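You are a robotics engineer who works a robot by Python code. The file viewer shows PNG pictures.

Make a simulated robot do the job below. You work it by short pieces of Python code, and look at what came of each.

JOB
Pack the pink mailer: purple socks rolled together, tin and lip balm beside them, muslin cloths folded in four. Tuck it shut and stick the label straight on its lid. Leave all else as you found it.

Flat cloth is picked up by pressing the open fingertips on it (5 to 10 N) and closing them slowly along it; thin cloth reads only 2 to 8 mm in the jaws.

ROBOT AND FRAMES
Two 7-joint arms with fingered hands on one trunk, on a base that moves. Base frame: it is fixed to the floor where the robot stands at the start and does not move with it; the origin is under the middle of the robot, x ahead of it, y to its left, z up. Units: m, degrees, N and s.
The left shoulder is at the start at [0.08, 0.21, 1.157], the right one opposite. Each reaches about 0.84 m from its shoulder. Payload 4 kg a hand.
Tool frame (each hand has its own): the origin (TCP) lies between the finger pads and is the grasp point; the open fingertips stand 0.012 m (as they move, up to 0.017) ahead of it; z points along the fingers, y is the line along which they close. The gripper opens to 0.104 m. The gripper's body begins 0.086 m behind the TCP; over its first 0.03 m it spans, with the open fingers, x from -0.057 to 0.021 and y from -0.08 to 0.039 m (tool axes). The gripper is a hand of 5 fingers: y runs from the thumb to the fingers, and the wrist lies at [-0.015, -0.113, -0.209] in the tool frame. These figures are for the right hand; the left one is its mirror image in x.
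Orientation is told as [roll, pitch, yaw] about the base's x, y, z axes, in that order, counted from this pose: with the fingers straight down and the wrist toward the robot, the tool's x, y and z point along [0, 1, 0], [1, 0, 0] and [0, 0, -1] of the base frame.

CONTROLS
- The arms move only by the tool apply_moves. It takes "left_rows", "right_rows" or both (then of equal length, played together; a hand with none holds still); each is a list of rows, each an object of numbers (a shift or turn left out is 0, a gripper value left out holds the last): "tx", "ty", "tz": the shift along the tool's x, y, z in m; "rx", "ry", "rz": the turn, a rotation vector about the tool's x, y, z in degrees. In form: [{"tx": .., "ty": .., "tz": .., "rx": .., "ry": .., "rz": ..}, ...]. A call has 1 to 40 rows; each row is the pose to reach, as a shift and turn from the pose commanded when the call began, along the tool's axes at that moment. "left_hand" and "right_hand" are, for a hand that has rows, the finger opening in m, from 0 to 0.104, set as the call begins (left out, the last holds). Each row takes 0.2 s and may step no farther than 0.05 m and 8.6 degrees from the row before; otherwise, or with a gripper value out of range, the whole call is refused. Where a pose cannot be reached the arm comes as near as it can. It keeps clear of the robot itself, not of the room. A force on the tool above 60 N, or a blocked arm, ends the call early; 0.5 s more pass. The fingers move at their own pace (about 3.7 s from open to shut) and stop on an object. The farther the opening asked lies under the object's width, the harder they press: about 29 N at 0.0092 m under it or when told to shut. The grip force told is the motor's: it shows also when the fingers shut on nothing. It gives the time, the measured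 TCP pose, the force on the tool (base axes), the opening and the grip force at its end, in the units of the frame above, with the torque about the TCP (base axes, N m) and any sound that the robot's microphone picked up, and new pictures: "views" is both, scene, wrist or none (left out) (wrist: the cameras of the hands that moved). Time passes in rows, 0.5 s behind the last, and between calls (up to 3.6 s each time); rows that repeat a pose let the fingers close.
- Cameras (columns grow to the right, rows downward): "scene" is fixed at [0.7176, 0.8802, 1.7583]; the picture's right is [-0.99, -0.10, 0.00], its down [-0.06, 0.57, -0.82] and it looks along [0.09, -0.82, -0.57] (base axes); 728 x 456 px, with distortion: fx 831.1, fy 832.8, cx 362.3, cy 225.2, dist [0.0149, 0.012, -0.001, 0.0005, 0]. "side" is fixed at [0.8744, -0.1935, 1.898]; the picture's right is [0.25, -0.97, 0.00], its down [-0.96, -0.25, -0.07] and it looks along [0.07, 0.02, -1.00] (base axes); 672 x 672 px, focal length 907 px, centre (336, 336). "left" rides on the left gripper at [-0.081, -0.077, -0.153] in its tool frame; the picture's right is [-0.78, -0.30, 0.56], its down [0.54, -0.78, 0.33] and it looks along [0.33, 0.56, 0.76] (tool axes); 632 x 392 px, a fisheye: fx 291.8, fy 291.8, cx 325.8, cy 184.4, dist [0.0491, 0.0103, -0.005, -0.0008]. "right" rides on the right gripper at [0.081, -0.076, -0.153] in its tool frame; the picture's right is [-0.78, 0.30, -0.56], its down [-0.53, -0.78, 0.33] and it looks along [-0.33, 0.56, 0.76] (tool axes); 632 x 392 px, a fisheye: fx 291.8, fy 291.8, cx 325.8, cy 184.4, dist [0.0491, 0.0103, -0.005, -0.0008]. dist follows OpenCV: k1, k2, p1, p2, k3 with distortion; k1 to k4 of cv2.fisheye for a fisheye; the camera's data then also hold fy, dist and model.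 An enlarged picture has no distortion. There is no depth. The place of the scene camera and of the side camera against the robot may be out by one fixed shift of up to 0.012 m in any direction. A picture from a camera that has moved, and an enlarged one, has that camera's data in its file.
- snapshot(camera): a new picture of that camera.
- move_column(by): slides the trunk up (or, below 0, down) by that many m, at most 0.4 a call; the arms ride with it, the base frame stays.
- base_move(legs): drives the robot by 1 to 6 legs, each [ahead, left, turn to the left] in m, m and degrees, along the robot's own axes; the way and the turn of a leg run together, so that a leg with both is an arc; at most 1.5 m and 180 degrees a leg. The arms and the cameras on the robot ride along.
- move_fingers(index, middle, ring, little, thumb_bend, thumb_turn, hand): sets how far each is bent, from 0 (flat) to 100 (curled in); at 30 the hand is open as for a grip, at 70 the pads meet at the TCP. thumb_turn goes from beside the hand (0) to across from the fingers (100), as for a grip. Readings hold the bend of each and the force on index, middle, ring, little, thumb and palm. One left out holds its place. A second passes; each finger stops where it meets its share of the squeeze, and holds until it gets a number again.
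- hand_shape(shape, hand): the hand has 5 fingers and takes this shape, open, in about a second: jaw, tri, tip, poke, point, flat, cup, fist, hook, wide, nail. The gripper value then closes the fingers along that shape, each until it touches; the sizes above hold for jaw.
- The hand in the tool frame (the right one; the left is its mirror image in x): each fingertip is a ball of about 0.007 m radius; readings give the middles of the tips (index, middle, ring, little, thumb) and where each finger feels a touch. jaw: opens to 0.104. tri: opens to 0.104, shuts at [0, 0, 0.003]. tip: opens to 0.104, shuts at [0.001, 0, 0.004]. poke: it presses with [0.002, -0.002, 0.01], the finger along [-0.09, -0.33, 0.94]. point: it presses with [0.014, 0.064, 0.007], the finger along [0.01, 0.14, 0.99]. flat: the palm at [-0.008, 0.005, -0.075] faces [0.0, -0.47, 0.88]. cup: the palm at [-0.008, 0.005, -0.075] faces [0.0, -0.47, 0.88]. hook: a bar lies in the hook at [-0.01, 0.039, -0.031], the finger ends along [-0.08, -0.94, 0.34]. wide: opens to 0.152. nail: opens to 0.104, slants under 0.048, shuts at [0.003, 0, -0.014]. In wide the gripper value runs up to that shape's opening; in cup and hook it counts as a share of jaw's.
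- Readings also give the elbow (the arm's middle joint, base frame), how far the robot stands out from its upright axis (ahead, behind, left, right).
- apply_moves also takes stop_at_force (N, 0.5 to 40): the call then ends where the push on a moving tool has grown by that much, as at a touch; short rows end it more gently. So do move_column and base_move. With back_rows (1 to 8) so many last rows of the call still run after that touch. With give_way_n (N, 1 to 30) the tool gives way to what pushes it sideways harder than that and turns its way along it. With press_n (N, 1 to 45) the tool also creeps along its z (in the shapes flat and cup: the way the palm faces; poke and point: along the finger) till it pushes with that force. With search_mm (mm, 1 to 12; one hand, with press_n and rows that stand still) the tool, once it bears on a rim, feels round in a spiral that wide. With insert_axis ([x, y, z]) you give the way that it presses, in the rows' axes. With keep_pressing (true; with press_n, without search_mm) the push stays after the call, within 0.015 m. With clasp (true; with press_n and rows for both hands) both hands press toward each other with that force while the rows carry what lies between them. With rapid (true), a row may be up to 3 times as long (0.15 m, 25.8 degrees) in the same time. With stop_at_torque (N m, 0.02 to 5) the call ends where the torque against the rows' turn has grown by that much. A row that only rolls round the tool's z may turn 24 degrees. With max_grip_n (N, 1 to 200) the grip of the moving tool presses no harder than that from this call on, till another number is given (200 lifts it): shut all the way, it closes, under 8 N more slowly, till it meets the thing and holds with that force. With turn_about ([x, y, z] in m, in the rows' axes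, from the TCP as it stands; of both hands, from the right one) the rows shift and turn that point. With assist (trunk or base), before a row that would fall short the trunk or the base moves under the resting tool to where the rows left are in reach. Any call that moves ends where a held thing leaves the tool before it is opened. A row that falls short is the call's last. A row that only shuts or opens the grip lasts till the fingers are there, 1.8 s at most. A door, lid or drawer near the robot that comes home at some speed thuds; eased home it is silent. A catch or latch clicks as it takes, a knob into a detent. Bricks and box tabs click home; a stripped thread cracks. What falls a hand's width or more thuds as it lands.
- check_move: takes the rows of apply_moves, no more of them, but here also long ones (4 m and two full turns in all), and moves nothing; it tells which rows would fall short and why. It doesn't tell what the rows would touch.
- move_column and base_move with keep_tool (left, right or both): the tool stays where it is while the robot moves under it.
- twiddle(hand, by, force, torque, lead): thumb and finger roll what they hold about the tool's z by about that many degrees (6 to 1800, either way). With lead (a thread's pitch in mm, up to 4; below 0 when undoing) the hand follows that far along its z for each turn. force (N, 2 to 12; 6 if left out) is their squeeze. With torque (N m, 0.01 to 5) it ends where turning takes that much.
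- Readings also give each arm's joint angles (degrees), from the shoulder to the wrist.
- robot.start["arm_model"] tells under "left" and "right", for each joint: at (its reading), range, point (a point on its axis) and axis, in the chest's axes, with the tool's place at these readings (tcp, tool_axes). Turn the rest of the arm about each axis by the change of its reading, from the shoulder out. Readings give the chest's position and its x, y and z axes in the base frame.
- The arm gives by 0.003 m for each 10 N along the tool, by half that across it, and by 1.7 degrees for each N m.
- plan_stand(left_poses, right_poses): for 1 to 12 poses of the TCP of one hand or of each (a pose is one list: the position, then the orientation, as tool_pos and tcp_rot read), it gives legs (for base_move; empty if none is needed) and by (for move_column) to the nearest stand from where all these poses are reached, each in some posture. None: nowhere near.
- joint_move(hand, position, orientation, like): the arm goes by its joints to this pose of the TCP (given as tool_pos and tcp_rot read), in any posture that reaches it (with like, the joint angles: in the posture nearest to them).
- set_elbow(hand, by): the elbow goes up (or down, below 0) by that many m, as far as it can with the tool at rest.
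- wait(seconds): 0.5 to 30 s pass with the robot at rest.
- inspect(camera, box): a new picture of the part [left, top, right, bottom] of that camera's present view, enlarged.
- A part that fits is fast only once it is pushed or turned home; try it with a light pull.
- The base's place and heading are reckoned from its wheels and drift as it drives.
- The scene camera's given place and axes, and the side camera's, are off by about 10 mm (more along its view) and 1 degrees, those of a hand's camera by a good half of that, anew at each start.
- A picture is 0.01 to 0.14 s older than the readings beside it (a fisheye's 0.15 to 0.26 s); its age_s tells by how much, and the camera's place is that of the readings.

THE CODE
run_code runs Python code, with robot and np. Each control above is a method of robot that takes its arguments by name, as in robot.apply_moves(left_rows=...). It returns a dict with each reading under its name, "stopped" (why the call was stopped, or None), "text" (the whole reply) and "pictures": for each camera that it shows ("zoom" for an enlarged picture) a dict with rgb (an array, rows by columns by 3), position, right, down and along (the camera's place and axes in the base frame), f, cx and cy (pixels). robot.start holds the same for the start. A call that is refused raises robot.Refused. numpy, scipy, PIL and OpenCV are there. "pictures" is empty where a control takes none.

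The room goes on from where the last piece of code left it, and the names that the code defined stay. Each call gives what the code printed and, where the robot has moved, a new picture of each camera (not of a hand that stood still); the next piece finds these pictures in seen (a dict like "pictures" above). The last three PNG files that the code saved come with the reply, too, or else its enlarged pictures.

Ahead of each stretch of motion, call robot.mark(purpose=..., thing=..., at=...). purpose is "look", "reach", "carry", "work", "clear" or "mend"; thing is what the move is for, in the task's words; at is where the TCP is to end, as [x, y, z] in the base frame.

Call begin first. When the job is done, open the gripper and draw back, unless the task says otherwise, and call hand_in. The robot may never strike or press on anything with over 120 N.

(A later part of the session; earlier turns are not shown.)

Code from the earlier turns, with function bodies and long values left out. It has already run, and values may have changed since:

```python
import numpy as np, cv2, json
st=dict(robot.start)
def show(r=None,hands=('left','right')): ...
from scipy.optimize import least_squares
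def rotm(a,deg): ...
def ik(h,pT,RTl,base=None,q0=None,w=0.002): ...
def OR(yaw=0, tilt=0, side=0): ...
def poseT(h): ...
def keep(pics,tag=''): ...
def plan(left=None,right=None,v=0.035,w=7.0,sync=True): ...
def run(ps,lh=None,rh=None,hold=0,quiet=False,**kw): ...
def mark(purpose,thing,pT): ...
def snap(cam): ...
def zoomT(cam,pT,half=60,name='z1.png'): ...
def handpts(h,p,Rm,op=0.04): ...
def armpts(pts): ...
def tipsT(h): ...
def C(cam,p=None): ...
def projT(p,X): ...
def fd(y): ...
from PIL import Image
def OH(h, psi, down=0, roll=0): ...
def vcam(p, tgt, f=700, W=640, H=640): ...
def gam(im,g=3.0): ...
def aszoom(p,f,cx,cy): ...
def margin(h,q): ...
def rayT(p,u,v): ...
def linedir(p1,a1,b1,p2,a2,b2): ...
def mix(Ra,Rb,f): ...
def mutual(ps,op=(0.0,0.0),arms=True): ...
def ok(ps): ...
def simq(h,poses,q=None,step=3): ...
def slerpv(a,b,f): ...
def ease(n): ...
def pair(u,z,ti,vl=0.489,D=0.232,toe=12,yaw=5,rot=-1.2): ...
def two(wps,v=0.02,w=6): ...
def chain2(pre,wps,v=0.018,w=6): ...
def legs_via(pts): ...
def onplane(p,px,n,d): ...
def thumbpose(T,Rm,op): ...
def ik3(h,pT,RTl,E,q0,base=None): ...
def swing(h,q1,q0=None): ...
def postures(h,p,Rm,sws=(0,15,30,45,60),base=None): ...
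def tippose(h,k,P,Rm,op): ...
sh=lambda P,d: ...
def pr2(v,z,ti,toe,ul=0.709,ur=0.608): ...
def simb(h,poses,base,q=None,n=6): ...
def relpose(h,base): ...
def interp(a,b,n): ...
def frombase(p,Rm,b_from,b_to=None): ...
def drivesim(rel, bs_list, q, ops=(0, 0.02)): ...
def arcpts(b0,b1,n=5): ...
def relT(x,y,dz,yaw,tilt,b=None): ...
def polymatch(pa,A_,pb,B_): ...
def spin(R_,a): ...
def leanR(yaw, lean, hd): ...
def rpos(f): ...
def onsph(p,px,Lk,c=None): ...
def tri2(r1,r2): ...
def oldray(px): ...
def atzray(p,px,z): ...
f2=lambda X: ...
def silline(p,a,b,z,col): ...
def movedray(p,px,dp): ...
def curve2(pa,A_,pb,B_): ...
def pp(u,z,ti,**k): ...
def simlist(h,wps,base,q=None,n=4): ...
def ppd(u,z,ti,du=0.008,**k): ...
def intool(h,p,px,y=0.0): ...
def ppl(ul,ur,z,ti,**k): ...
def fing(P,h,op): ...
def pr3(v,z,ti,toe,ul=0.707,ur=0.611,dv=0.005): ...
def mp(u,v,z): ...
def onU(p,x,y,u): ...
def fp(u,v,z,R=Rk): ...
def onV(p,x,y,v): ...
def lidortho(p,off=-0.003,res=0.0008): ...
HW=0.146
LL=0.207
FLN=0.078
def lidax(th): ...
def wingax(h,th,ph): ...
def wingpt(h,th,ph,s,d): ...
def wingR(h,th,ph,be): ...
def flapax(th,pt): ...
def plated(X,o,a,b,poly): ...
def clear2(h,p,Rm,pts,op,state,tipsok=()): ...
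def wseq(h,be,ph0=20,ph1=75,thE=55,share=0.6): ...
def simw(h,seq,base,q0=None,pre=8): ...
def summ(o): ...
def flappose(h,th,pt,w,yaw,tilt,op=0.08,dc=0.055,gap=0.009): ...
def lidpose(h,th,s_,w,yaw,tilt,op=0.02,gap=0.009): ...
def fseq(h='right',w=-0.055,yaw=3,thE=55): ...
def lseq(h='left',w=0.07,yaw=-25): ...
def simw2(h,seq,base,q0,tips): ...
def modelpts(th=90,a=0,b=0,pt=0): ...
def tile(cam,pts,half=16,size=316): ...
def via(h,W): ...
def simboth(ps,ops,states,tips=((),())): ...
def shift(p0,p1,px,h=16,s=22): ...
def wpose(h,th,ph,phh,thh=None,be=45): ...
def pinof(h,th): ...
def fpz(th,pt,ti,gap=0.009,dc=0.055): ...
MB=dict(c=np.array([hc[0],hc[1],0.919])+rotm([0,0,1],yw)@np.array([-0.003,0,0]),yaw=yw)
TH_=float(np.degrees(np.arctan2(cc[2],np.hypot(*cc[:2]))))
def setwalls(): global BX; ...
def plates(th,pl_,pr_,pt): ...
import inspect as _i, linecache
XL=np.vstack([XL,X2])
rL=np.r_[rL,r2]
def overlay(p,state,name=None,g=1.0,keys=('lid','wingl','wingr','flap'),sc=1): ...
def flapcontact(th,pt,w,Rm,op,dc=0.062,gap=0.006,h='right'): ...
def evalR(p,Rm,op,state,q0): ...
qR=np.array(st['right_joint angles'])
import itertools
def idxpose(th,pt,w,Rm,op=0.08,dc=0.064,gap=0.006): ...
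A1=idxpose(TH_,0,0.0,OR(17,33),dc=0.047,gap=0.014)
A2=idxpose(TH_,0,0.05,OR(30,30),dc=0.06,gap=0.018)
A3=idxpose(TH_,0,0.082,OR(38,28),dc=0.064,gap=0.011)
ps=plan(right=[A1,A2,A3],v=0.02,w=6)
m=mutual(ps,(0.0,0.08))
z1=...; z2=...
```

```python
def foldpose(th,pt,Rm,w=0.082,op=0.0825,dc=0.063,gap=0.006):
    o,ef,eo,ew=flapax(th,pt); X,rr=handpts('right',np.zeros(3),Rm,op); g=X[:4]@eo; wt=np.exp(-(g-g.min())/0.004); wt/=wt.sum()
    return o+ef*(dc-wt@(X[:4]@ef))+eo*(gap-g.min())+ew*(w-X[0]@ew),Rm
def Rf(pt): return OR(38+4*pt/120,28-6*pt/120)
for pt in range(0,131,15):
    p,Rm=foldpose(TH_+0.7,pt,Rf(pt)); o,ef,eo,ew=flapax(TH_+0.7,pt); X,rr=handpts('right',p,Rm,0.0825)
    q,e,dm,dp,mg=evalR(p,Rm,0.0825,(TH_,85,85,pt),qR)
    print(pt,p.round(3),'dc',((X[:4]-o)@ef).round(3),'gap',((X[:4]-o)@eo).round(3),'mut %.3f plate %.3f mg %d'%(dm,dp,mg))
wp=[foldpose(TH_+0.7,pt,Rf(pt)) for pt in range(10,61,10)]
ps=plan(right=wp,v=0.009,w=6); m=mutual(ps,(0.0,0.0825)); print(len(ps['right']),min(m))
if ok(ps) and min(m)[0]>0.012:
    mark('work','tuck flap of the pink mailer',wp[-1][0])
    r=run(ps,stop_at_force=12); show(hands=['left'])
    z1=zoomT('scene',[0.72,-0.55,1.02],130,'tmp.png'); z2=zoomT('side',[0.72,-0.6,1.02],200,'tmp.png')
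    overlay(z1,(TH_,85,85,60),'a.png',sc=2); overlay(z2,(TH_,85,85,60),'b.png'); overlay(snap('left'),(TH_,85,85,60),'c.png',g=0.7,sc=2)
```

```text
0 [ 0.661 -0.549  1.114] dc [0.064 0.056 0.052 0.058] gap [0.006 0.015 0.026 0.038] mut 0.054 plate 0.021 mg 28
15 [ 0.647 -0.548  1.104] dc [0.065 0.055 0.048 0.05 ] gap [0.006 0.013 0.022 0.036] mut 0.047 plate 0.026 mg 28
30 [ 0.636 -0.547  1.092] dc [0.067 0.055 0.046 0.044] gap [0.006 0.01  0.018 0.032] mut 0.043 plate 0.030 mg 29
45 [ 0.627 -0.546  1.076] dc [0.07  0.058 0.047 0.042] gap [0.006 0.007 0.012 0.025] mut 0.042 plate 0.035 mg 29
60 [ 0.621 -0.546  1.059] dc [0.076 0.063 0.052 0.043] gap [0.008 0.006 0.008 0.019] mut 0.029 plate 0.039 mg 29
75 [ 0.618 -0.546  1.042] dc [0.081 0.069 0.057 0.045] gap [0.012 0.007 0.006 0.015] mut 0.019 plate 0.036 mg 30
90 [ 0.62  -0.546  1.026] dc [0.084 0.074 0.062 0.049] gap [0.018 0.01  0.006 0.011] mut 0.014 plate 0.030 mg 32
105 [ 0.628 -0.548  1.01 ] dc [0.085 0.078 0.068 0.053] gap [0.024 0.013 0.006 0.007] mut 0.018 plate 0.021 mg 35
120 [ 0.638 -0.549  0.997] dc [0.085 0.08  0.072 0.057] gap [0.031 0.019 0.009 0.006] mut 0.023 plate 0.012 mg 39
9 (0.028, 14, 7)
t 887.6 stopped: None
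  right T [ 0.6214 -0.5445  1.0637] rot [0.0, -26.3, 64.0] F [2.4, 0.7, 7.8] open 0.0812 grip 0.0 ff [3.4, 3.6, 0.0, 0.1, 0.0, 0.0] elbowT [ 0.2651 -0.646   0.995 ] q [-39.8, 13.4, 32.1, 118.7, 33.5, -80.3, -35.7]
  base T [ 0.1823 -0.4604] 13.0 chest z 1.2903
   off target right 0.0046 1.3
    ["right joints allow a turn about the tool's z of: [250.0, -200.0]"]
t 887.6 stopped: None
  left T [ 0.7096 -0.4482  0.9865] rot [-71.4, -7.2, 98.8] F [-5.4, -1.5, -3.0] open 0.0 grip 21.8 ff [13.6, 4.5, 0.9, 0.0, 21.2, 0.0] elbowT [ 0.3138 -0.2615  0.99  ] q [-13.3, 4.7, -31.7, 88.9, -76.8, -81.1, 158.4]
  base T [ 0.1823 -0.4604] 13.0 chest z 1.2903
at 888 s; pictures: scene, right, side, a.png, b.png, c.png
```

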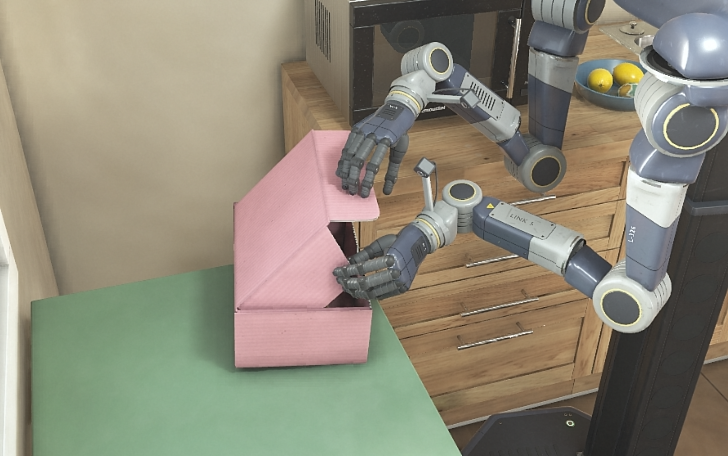

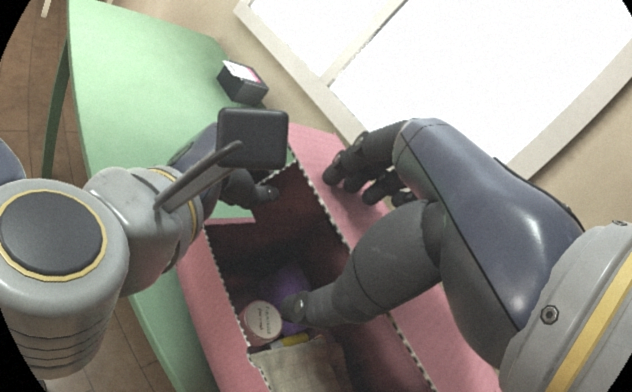

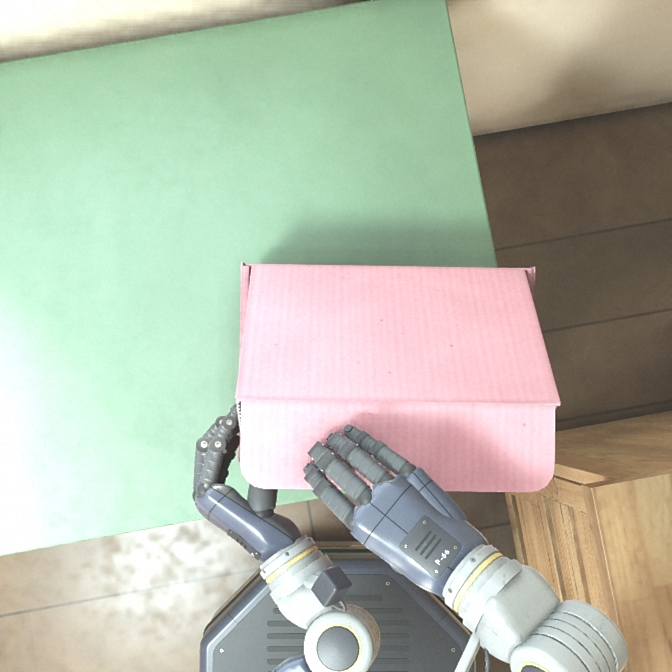

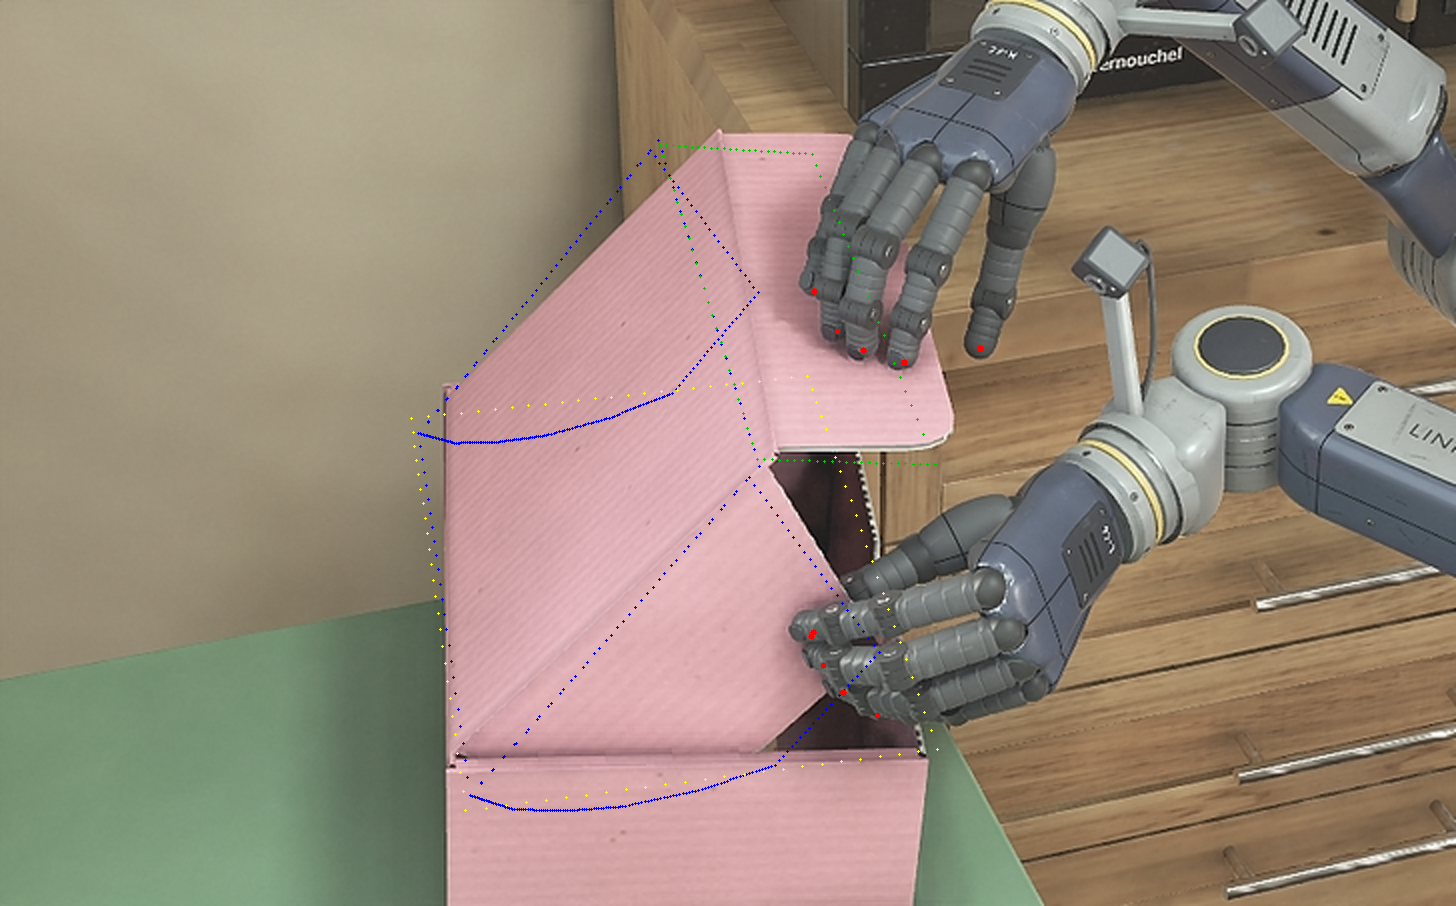

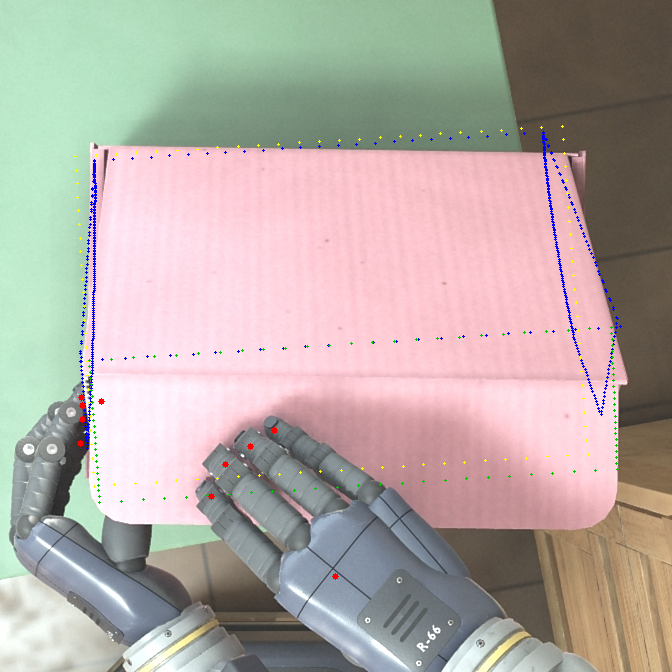

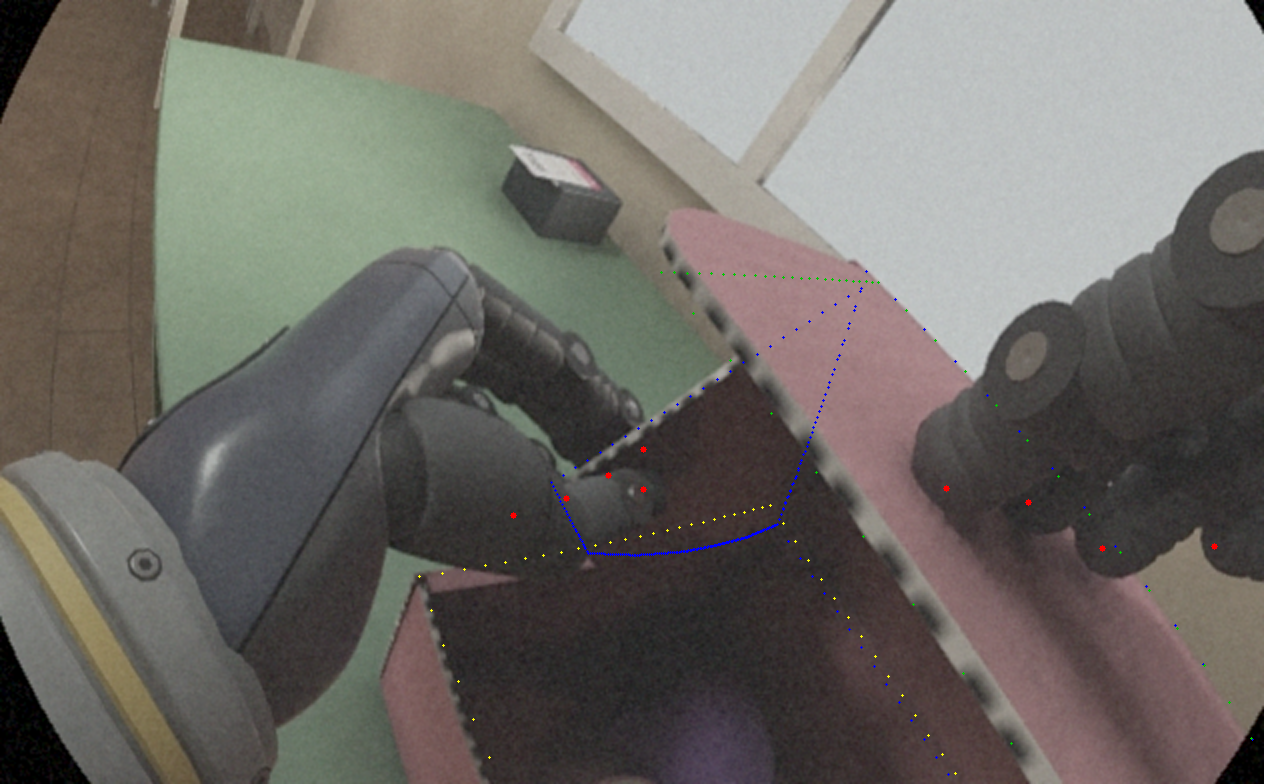

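```python
def boxpts(x):
    c=x[:3]; Rb=rotm([0,0,1],x[3])@rotm([0,1,0],x[4])@rotm([1,0,0],x[5]); t=np.radians(x[6]); f=np.radians(x[7])
    es=Rb@np.array([-np.cos(t),0,np.sin(t)]); en=Rb@np.array([-np.sin(t),0,-np.cos(t)]); ew=Rb[:,1]; ef=es*np.cos(f)+en*np.sin(f); eo=es*np.sin(f)-en*np.cos(f)
    P={k:c+Rb@np.array(v_) for k,v_ in dict(FL=(-0.209,0.158,0.002),FR=(-0.209,-0.158,0.002),BL=(0.003,0.158,0.002),BR=(0.003,-0.158,0.002),
        fl=(-0.209,0.158,-0.119),fr=(-0.209,-0.158,-0.119),bl=(0.003,0.158,-0.119),br=(0.003,-0.158,-0.119)).items()}
    o=c+es*LL; P.update(CL=o+ew*HW,CR=o-ew*HW,TL=o+ew*0.141+ef*FLN,TR=o-ew*0.141+ef*FLN,cl=o+ew*0.141,cr=o-ew*0.141,HL=c+ew*HW,HR=c-ew*HW)
    return P,(o,es,en,ew,ef,eo)
def fitbox(pts,lines,x0,flat=False):
    def f(x):
        P,_=boxpts(x); r_=[]
        for cam,k,xy,sc in pts: r_+=list(projT(cam,P[k])[0]-((np.array(xy)+0.5)/sc-0.5))
        for cam,(a,b),xy,sc in lines:
            A,B=projT(cam,[P[a],P[b]]); d=(B-A)/np.linalg.norm(B-A); q=(np.array(xy)+0.5)/sc-0.5-A; r_.append(d[0]*q[1]-d[1]*q[0])
        if flat: r_+=[x[4]*20,x[5]*20,(x[2]-0.919)*5000]
        else: r_.append((min(P[k][2] for k in('fl','fr','bl','br'))-0.80)*1000)
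        return np.array(r_)
    s_=least_squares(f,x0); return s_.x,s_.fun
x0=np.r_[MB['c'],-11,-4,0,50,50]
xb,res=fitbox([(z1,'CR',(719,130),2),(z1,'CL',(774,455),2),(z1,'BR',(445,384),2),(z1,'BL',(447,767),2),(z1,'FL',(928,760),2),(z2,'BL',(91,144),1),(z2,'BR',(586,152),1),(z2,'CR',(627,384),1)],
   [(z1,('cl','TL'),(915,447),2),(z1,('cr','TR'),(845,134),2),(z1,('TL','TR'),(949,400),2),(z2,('TL','TR'),(135,523),1),(z2,('TL','TR'),(585,529),1),(z2,('CL','CR'),(110,374),1)],x0)
print(xb.round(4),res.round(1)); P,(o,es,en,ew,ef,eo)=boxpts(xb)
for k in('fl','fr','bl','br'): print(k,P[k].round(4))
T=tipsT('right'); print(np.c_[(T-o)@ef,(T-o)@eo,(T-o)@ew].round(4))
d=poseT('left')[0]-xb[:3]; print('pinch s,d,w',d@es,d@en,d@ew)
Image.fromarray(snap('scene')['rgb'][100:400,180:480]).resize((1000,1000),Image.LANCZOS).save('a.png')
```

```text
[  0.8369  -0.6297   0.9329 -11.9201  -4.0264   0.2432  49.8035  48.5472] [ 0.2  0.2  1.1  0.2  0.2 -1.5  0.8  0.6 -1.1 -1.4  0.3 -0.3 -0.3  0.5
 -0.9 -0.4  0.9  0.1  1.3  1.   0.1 -1.2 -1.1]
fl [ 0.6738 -0.4333  0.8002]
fr [ 0.6086 -0.7425  0.7989]
bl [ 0.8807 -0.477   0.8151]
br [ 0.8155 -0.7862  0.8138]
[[ 0.0637  0.0005  0.0755]
 [ 0.0459  0.0029  0.0685]
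 [ 0.0359  0.0051  0.0556]
 [ 0.0264  0.0183  0.0431]
 [ 0.1115 -0.0361  0.0065]]
pinch s,d,w 0.1508979887769483 0.07917605014354935 0.1515410780594156
at 888 s; pictures: a.png
```

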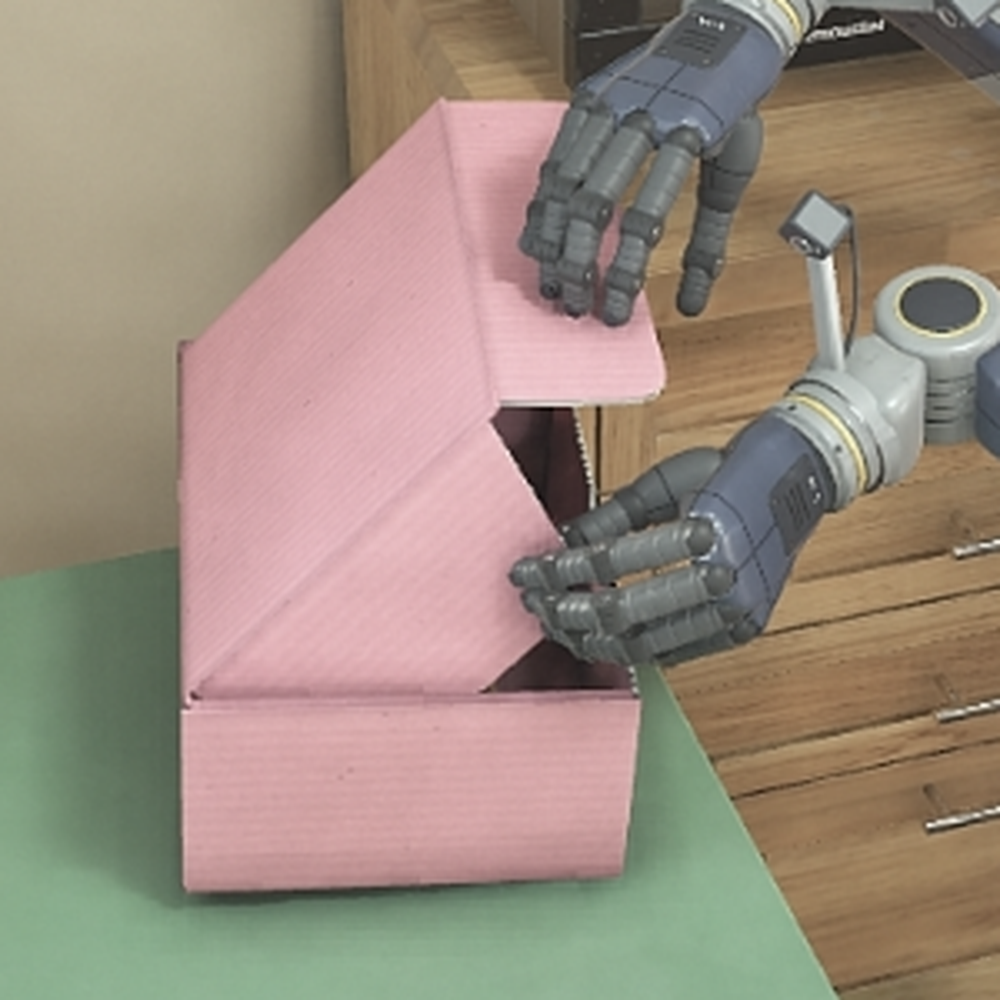

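```python
PV=poseT('left')[0].copy(); PVc=(0.1509,0.0792,0.1515)
def stateat(yaw,pitch,pt):
    # pivot (left pinch) fixed, front bottom edge on the table
    def f(y):
        x=np.r_[y[:3],yaw,pitch,0,y[3],pt]; P,(o,es,en,ew,ef,eo)=boxpts(x)
        return np.r_[x[:3]+es*PVc[0]+en*PVc[1]+ew*PVc[2]-PV,P['fl'][2]-0.80]
    y=least_squares(f,np.r_[xb[:3],50]).x; return np.r_[y[:3],yaw,pitch,0,y[3],pt]
def foldpose2(x,Rm,w,dc,op=0.0815,gap=0.002):
    P,(o,es,en,ew,ef,eo)=boxpts(x); X,rr=handpts('right',np.zeros(3),Rm,op); g=X[:4]@eo; wt=np.exp(-(g-g.min())/0.004); wt/=wt.sum()
    return o+ef*(dc-wt@(X[:4]@ef))+eo*(gap-g.min())+ew*(w-X[0]@ew),Rm
seq=[(-11.9,-4,48.5,0.053,0.0755,40,25.5),(-11.3,-3.3,62,0.053,0.076,39,25),(-10.3,-2.3,75,0.053,0.076,37,24),(-9,-1.2,88,0.054,0.076,35,23),(-7.5,0,100,0.055,0.076,35,23),(-5.5,0,112,0.056,0.078,37,23),(-3.5,0,124,0.057,0.08,40,23)]
WP=[]
for yaw,pi_,pt,dc,w,hy,ht in seq:
    x=stateat(yaw,pi_,pt); p,Rm=foldpose2(x,OR(hy,ht),w,dc); WP.append((p,Rm)); P,(o,es,en,ew,ef,eo)=boxpts(x); X,rr=handpts('right',p,Rm,0.0815)
    q,e,dm,dp,mg=evalR(p,Rm,0.0815,(TH_,85,85,pt),qR)
    print(pt,x[[0,1,2,6]].round(3),p.round(3),'dc',((X[:4]-o)@ef).round(3),'gap',((X[:9]-o)@eo).round(3),'mut %.3f mg %d'%(dm,mg))
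print(poseT('right')[0])
```

```text
48.5 [ 0.837 -0.63   0.933 49.886] [ 0.618 -0.546  1.065] dc [0.064 0.051 0.038 0.03 ] gap [ 0.003  0.002  0.005  0.017 -0.035  0.043  0.05   0.078  0.076] mut 0.030 mg 28
62 [ 0.838 -0.628  0.931 50.058] [ 0.616 -0.546  1.052] dc [0.069 0.056 0.044 0.033] gap [ 0.005  0.002  0.002  0.013 -0.019  0.048  0.046  0.089  0.078] mut 0.023 mg 28
75 [ 0.84  -0.626  0.927 50.323] [ 0.618 -0.546  1.042] dc [0.071 0.06  0.048 0.036] gap [0.01  0.004 0.002 0.01  0.001 0.052 0.044 0.097 0.08 ] mut 0.018 mg 28
88 [ 0.842 -0.623  0.923 50.642] [ 0.623 -0.547  1.031] dc [0.072 0.063 0.053 0.039] gap [0.013 0.006 0.002 0.008 0.022 0.053 0.04  0.102 0.079] mut 0.017 mg 30
100 [ 0.845 -0.619  0.919 51.026] [ 0.632 -0.55   1.02 ] dc [0.073 0.066 0.056 0.043] gap [0.016 0.007 0.002 0.006 0.038 0.053 0.035 0.102 0.076] mut 0.022 mg 32
112 [ 0.851 -0.614  0.919 51.026] [ 0.643 -0.551  1.009] dc [0.075 0.069 0.061 0.047] gap [0.019 0.009 0.002 0.003 0.055 0.051 0.028 0.098 0.068] mut 0.025 mg 36
124 [ 0.857 -0.609  0.919 51.026] [ 0.655 -0.552  1.   ] dc [0.076 0.072 0.065 0.051] gap [0.025 0.013 0.004 0.002 0.071 0.049 0.022 0.091 0.058] mut 0.025 mg 41
[ 0.6214 -0.5445  1.0637]
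at 888 s; pictures: none, as the robot has not moved
```

```python
def look3(state=None,c=(0.72,-0.56,1.0),hand='left'):
    global z1,z2
    z1=zoomT('scene',c,130,'tmp.png'); z2=zoomT('side',(c[0],c[1]-0.04,c[2]),200,'tmp.png')
    Image.fromarray(z1['rgb']).resize((1456,906),Image.BICUBIC).save('a.png'); Image.fromarray(z2['rgb']).save('b.png')
    Image.fromarray(gam(snap(hand)['rgb'],0.75)).resize((1264,784),Image.BICUBIC).save('c.png')
ps=plan(right=WP[1:5],v=0.009,w=6); m=mutual(ps,(0.0,0.0815)); print(len(ps['right']),min(m))
if ok(ps) and min(m)[0]>0.012:
    mark('work','tuck flap of the pink mailer',WP[4][0])
    r=run(ps,stop_at_force=12); show(hands=['left']); look3()
```

```text
7 (0.017, 14, 7)
t 890.3 stopped: None
  right T [ 0.6296 -0.5485  1.0175] rot [-0.3, -22.5, 59.7] F [-3.9, 0.4, 3.6] open 0.0804 grip 0.1 ff [0.1, 0.0, 4.5, 0.1, 0.0, 0.0] elbowT [ 0.2428 -0.6568  0.991 ] q [-41.9, 8.7, 30.6, 114.8, 28.2, -71.9, -33.1]
  base T [ 0.1823 -0.4604] 12.9 chest z 1.2903
   off target right 0.0039 0.8
    ["right joints allow a turn about the tool's z of: [240.0, -210.0]"]
t 890.3 stopped: None
  left T [ 0.7111 -0.4474  0.9879] rot [-71.5, -7.2, 98.9] F [-1.1, 2.6, -2.5] open 0.0 grip 16.1 ff [9.8, 3.7, 0.4, 0.0, 13.6, 0.0] elbowT [ 0.3157 -0.2623  0.99  ] q [-13.2, 5.0, -31.6, 88.9, -76.7, -81.1, 158.1]
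  base T [ 0.1823 -0.4604] 12.9 chest z 1.2903
at 890 s; pictures: scene, right, side, a.png, b.png, c.png
```

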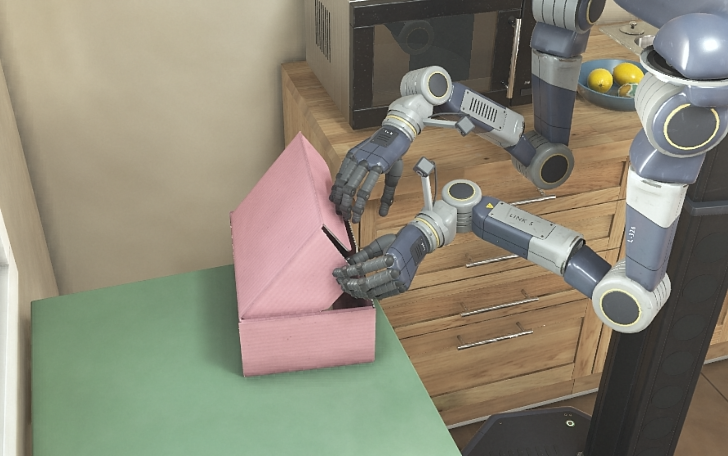

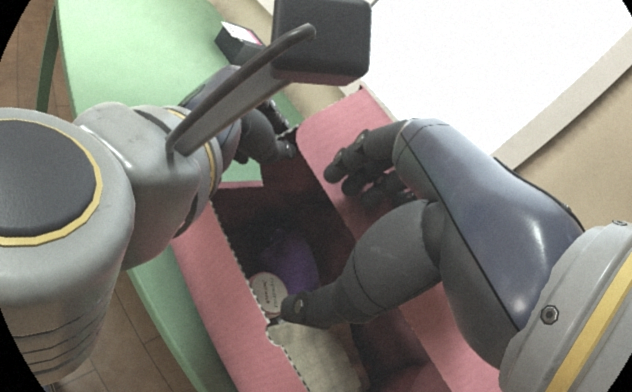

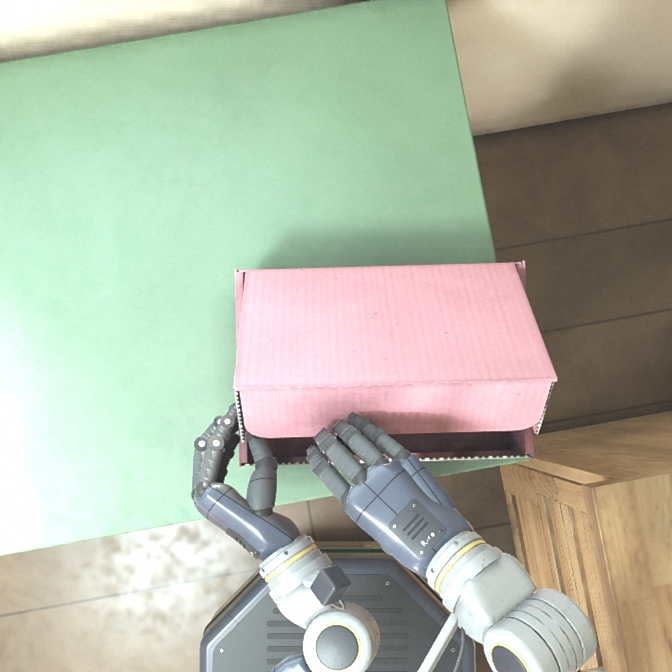

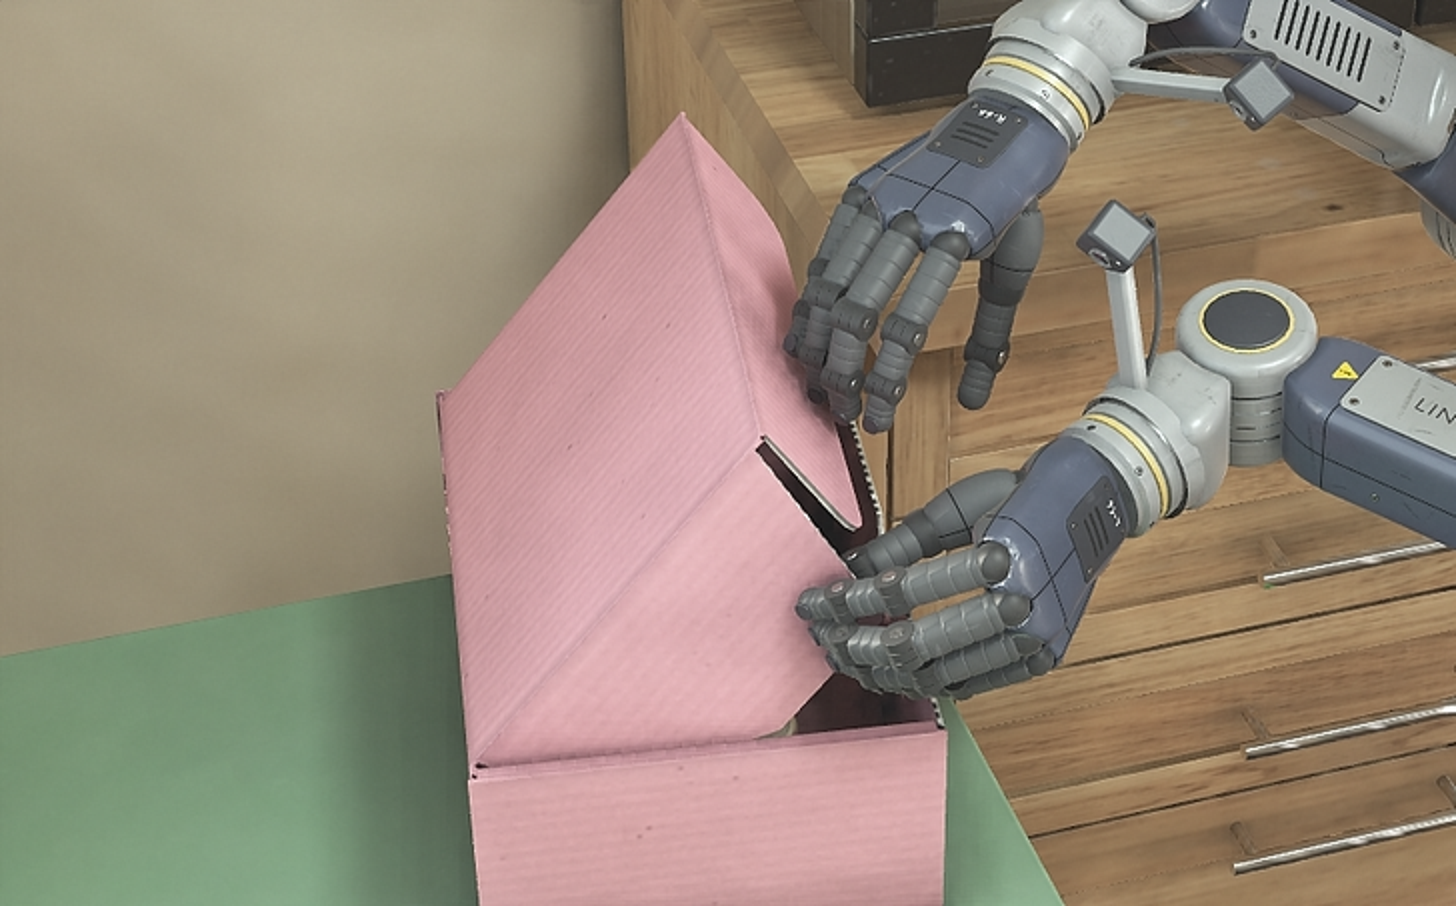

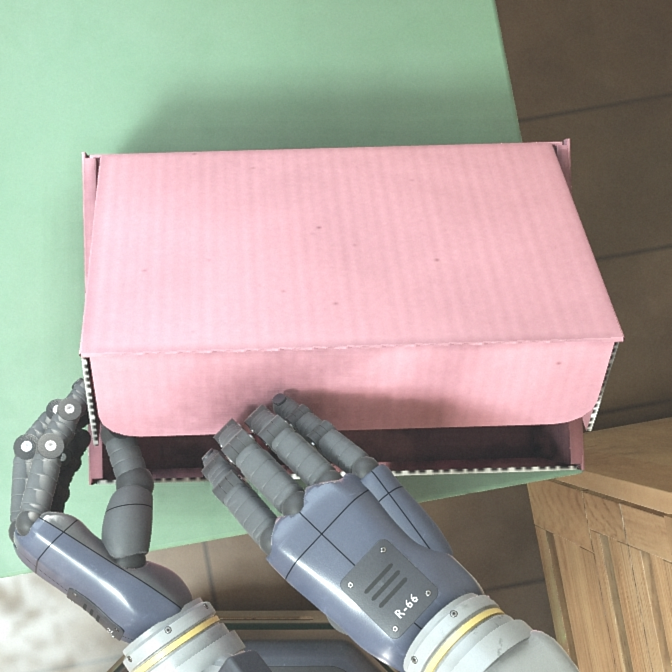

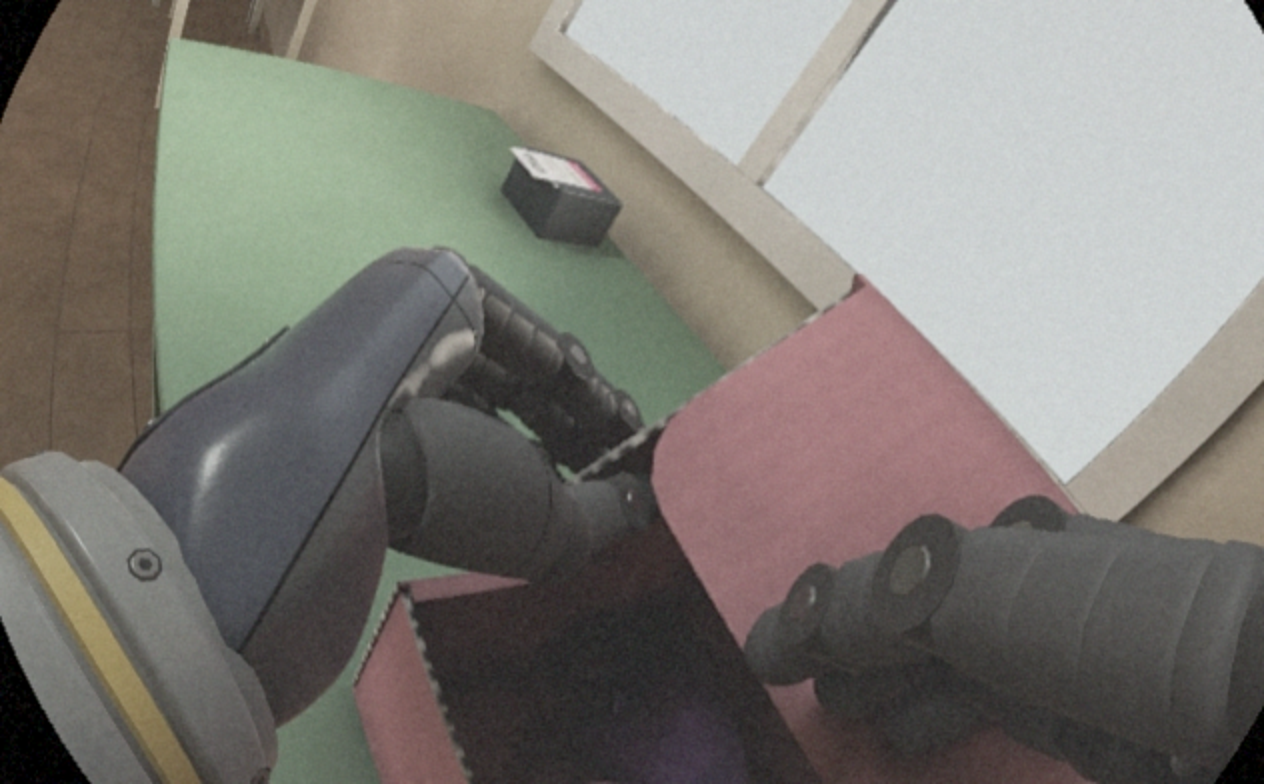

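```python
xb,res=fitbox([(z1,'CR',(683,114),2),(z1,'CL',(759,441),2),(z1,'BR',(438,393),2),(z1,'BL',(469,779),2),(z1,'FL',(946,731),2),(z2,'BL',(82,153),1),(z2,'BR',(570,140),1),(z2,'CR',(623,340),1),(z2,'CL',(80,355),1),(z2,'FR',(583,470),1),(z2,'FL',(89,485),1)],
   [(z1,('cl','TL'),(830,506),2),(z1,('cr','TR'),(755,195),2),(z1,('TL','TR'),(848,470),2),(z2,('TL','TR'),(145,436),1),(z2,('TL','TR'),(550,424),1)],np.r_[0.845,-0.62,0.919,-8,0,0,50,95])
print(xb.round(4),res.round(1)); P,(o,es,en,ew,ef,eo)=boxpts(xb)
for k in('fl','fr','bl','br'): print(k,P[k].round(4))
T=tipsT('right'); print(np.c_[(T-o)@ef,(T-o)@eo,(T-o)@ew].round(4))
T=tipsT('left'); print(np.c_[(T-o)@ef,(T-o)@eo,(T-o)@ew].round(4))
d=poseT('left')[0]-xb[:3]; print('pinch s,d,w',d@es,d@en,d@ew)
print(st['right_touches'] if 'right_touches' in st else [k for k in st if k.startswith('right')])
```

```text
[  0.84    -0.6221   0.9183  -9.3876  -0.       0.225   51.0984 104.6397] [-0.5 -0.1  0.9 -1.   0.1 -1.7  0.7  0.8 -0.7 -0.6  0.5  0.4 -0.7  0.8
 -0.9  0.1 -0.2 -0.   0.6 -0.6 -0.1 -1.5  0.7 -0.5  0.3  0.2 -0.4 -1.3]
fl [ 0.6597 -0.4316  0.8   ]
fr [ 0.6081 -0.7434  0.7987]
bl [ 0.8688 -0.4662  0.8   ]
br [ 0.8173 -0.778   0.7987]
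[[0.0748 0.0223 0.0746]
 [0.069  0.0118 0.0632]
 [0.0616 0.0055 0.0478]
 [0.0425 0.0076 0.0371]
 [0.138  0.0472 0.0079]]
[[ 0.0823 -0.0359  0.1547]
 [ 0.0988 -0.0403  0.1562]
 [ 0.1141 -0.0421  0.1563]
 [ 0.1338 -0.0373  0.1604]
 [ 0.0896 -0.0373  0.1429]]
pinch s,d,w 0.1514734178535393 0.07788675307970529 0.15158998435524693
['right_tool_pos', 'right_tcp_rot', 'right_wrist_force', 'right_ft_torque', 'right_opening', 'right_finger_force', 'right_shape', 'right_bend', 'right_finger forces', 'right_fingertips', 'right_joint angles', 'right_elbow', "right joints allow a turn about the tool's z of", 'right_mean force', 'right hand out of reach, approached as far as the arm can', 'right_touch']
at 890 s; pictures: none, as the robot has not moved
```

```python
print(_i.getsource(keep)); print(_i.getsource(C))
import re
names=[k for k in globals() if re.search('tin|TIN|sock|SOCK|hist|HIST',k)]; print(names)
for k in names:
    v=globals()[k]
    if isinstance(v,(np.ndarray,float,tuple)) and np.size(v)<12: print(k,v)
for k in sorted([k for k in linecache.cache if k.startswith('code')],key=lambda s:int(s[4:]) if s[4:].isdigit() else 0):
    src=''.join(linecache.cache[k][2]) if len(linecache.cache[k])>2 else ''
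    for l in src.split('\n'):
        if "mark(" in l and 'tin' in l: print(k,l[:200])
```

```text
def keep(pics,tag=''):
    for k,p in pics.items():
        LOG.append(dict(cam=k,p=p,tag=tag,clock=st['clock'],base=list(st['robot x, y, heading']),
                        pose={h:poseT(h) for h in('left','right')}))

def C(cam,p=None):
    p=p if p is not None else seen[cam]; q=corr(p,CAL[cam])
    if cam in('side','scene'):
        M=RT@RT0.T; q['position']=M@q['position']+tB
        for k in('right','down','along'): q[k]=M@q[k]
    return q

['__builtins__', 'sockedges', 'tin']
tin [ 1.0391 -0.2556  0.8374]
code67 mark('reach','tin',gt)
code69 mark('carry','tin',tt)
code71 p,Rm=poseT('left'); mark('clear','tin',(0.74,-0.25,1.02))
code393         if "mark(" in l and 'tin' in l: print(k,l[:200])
at 890 s; pictures: none, as the robot has not moved
```

```python
PV=poseT('left')[0].copy(); PVc=(0.1515,0.0779,0.1516)
seq=[(-9.4,0,104.6,0.056,0.0746,35,23),(-8.3,0,113,0.056,0.075,35,24),(-7,0,122,0.056,0.077,35,26),(-5.5,0,131,0.056,0.079,36,28)]
WP=[]
for yaw,pi_,pt,dc,w,hy,ht in seq:
    x=stateat(yaw,pi_,pt); p,Rm=foldpose2(x,OR(hy,ht),w,dc,gap=0.004); WP.append((p,Rm)); P,(o,es,en,ew,ef,eo)=boxpts(x); X,rr=handpts('right',p,Rm,0.0815)
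    q,e,dm,dp,mg=evalR(p,Rm,0.0815,(TH_,85,85,pt),qR)
    print(pt,x[[0,1,2,6]].round(3),p.round(3),'dc',((X[:4]-o)@ef).round(3),'gap',((X[:9]-o)@eo).round(3),'mut %.3f mg %d'%(dm,mg),'thumb z',X[4].round(3))
print(poseT('right')[0])
ps=plan(right=WP[1:],v=0.009,w=6); m=mutual(ps,(0.0,0.0815)); print(len(ps['right']),min(m))
if ok(ps) and min(m)[0]>0.012:
    mark('work','tuck flap of the pink mailer',WP[-1][0])
    r=run(ps,stop_at_force=10); show(hands=['left']); look3()
```

```text
104.6 [ 0.84  -0.622  0.919 51.069] [ 0.63  -0.549  1.016] dc [0.076 0.069 0.059 0.045] gap [0.02  0.01  0.004 0.006 0.046 0.055 0.034 0.102 0.074] mut 0.019 mg 32 thumb z [ 0.595 -0.573  0.995]
113 [ 0.843 -0.62   0.919 51.069] [ 0.638 -0.55   1.008] dc [0.075 0.069 0.061 0.047] gap [0.022 0.012 0.004 0.005 0.057 0.053 0.029 0.099 0.069] mut 0.020 mg 34 thumb z [ 0.603 -0.574  0.986]
122 [ 0.847 -0.617  0.919 51.069] [ 0.648 -0.549  1.001] dc [0.073 0.07  0.063 0.049] gap [0.024 0.013 0.005 0.004 0.068 0.052 0.026 0.096 0.064] mut 0.011 mg 37 thumb z [ 0.614 -0.573  0.978]
131 [ 0.852 -0.613  0.919 51.069] [ 0.659 -0.549  0.996] dc [0.071 0.069 0.064 0.051] gap [0.027 0.016 0.007 0.004 0.078 0.05  0.022 0.091 0.058] mut 0.006 mg 40 thumb z [ 0.626 -0.573  0.971]
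[ 0.6296 -0.5485  1.0175]
6 (0.006, 44, 14)
at 890 s; pictures: scene, side
```

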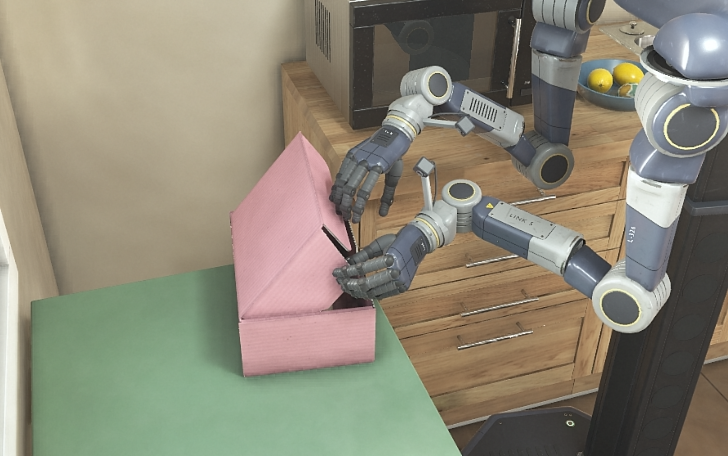

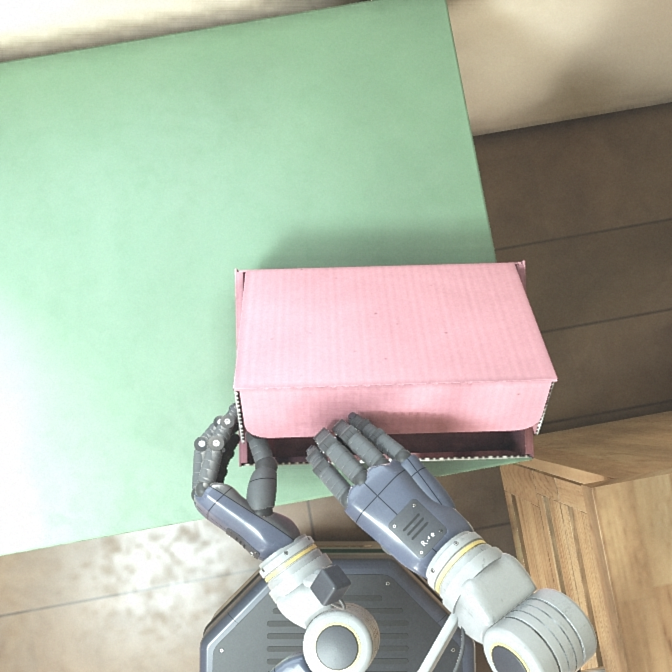

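```python
seq=[(-9.4,0,104.6,0.056,0.0746,35,23),(-8.3,0,113,0.056,0.075,36,23),(-7,0,122,0.055,0.077,38.5,23),(-5.5,0,131,0.054,0.079,41,23.5)]
WP=[]
for yaw,pi_,pt,dc,w,hy,ht in seq:
    x=stateat(yaw,pi_,pt); p,Rm=foldpose2(x,OR(hy,ht),w,dc,gap=0.004); WP.append((p,Rm)); P,(o,es,en,ew,ef,eo)=boxpts(x); X,rr=handpts('right',p,Rm,0.0815)
    q,e,dm,dp,mg=evalR(p,Rm,0.0815,(TH_,85,85,pt),qR)
    print(pt,x[[0,1,2,6]].round(3),p.round(3),'dc',((X[:4]-o)@ef).round(3),'gap',((X[:9]-o)@eo).round(3),'mut %.3f mg %d'%(dm,mg))
ps=plan(right=WP[1:],v=0.009,w=6); m=mutual(ps,(0.0,0.0815)); print(len(ps['right']),min(m))
if ok(ps) and min(m)[0]>0.012:
    mark('work','tuck flap of the pink mailer',WP[-1][0])
    r=run(ps,stop_at_force=10); show(hands=['left']); look3()
```

```text
104.6 [ 0.84  -0.622  0.919 51.069] [ 0.63  -0.549  1.016] dc [0.076 0.069 0.059 0.045] gap [0.02  0.01  0.004 0.006 0.046 0.055 0.034 0.102 0.074] mut 0.019 mg 32
113 [ 0.843 -0.62   0.919 51.069] [ 0.638 -0.551  1.009] dc [0.076 0.07  0.062 0.047] gap [0.022 0.012 0.004 0.004 0.057 0.053 0.029 0.099 0.068] mut 0.024 mg 35
122 [ 0.847 -0.617  0.919 51.069] [ 0.646 -0.552  1.003] dc [0.075 0.071 0.064 0.049] gap [0.027 0.015 0.006 0.004 0.07  0.053 0.024 0.095 0.061] mut 0.023 mg 38
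131 [ 0.852 -0.613  0.919 51.069] [ 0.656 -0.552  0.999] dc [0.072 0.07  0.064 0.05 ] gap [0.031 0.019 0.009 0.004 0.08  0.051 0.02  0.089 0.053] mut 0.025 mg 41
5 (0.021, 14, 7)
t 892.2 stopped: None
  right T [ 0.6556 -0.5537  0.9987] rot [0.1, -23.4, 64.6] F [-4.2, -2.5, 2.8] open 0.0804 grip 0.2 ff [0.1, 0.0, 0.0, 5.0, 0.0, 0.0] elbowT [ 0.2652 -0.6482  0.994 ] q [-37.5, 13.2, 31.8, 105.5, 35.4, -73.0, -44.6]
  base T [ 0.1823 -0.4604] 13.0 chest z 1.2903
    ["right joints allow a turn about the tool's z of: [250.0, -190.0]"]
t 892.2 stopped: None
  left T [ 0.7117 -0.4478  0.9884] rot [-71.5, -7.2, 99.0] F [1.2, 2.2, -2.0] open 0.0 grip 22.1 ff [14.4, 3.7, 1.8, 0.1, 20.5, 0.0] elbowT [ 0.3157 -0.2623  0.99  ] q [-13.2, 5.1, -31.6, 88.8, -76.6, -81.1, 158.1]
  base T [ 0.1823 -0.4604] 13.0 chest z 1.2903
at 893 s; pictures: scene, right, side, a.png, b.png, c.png
```

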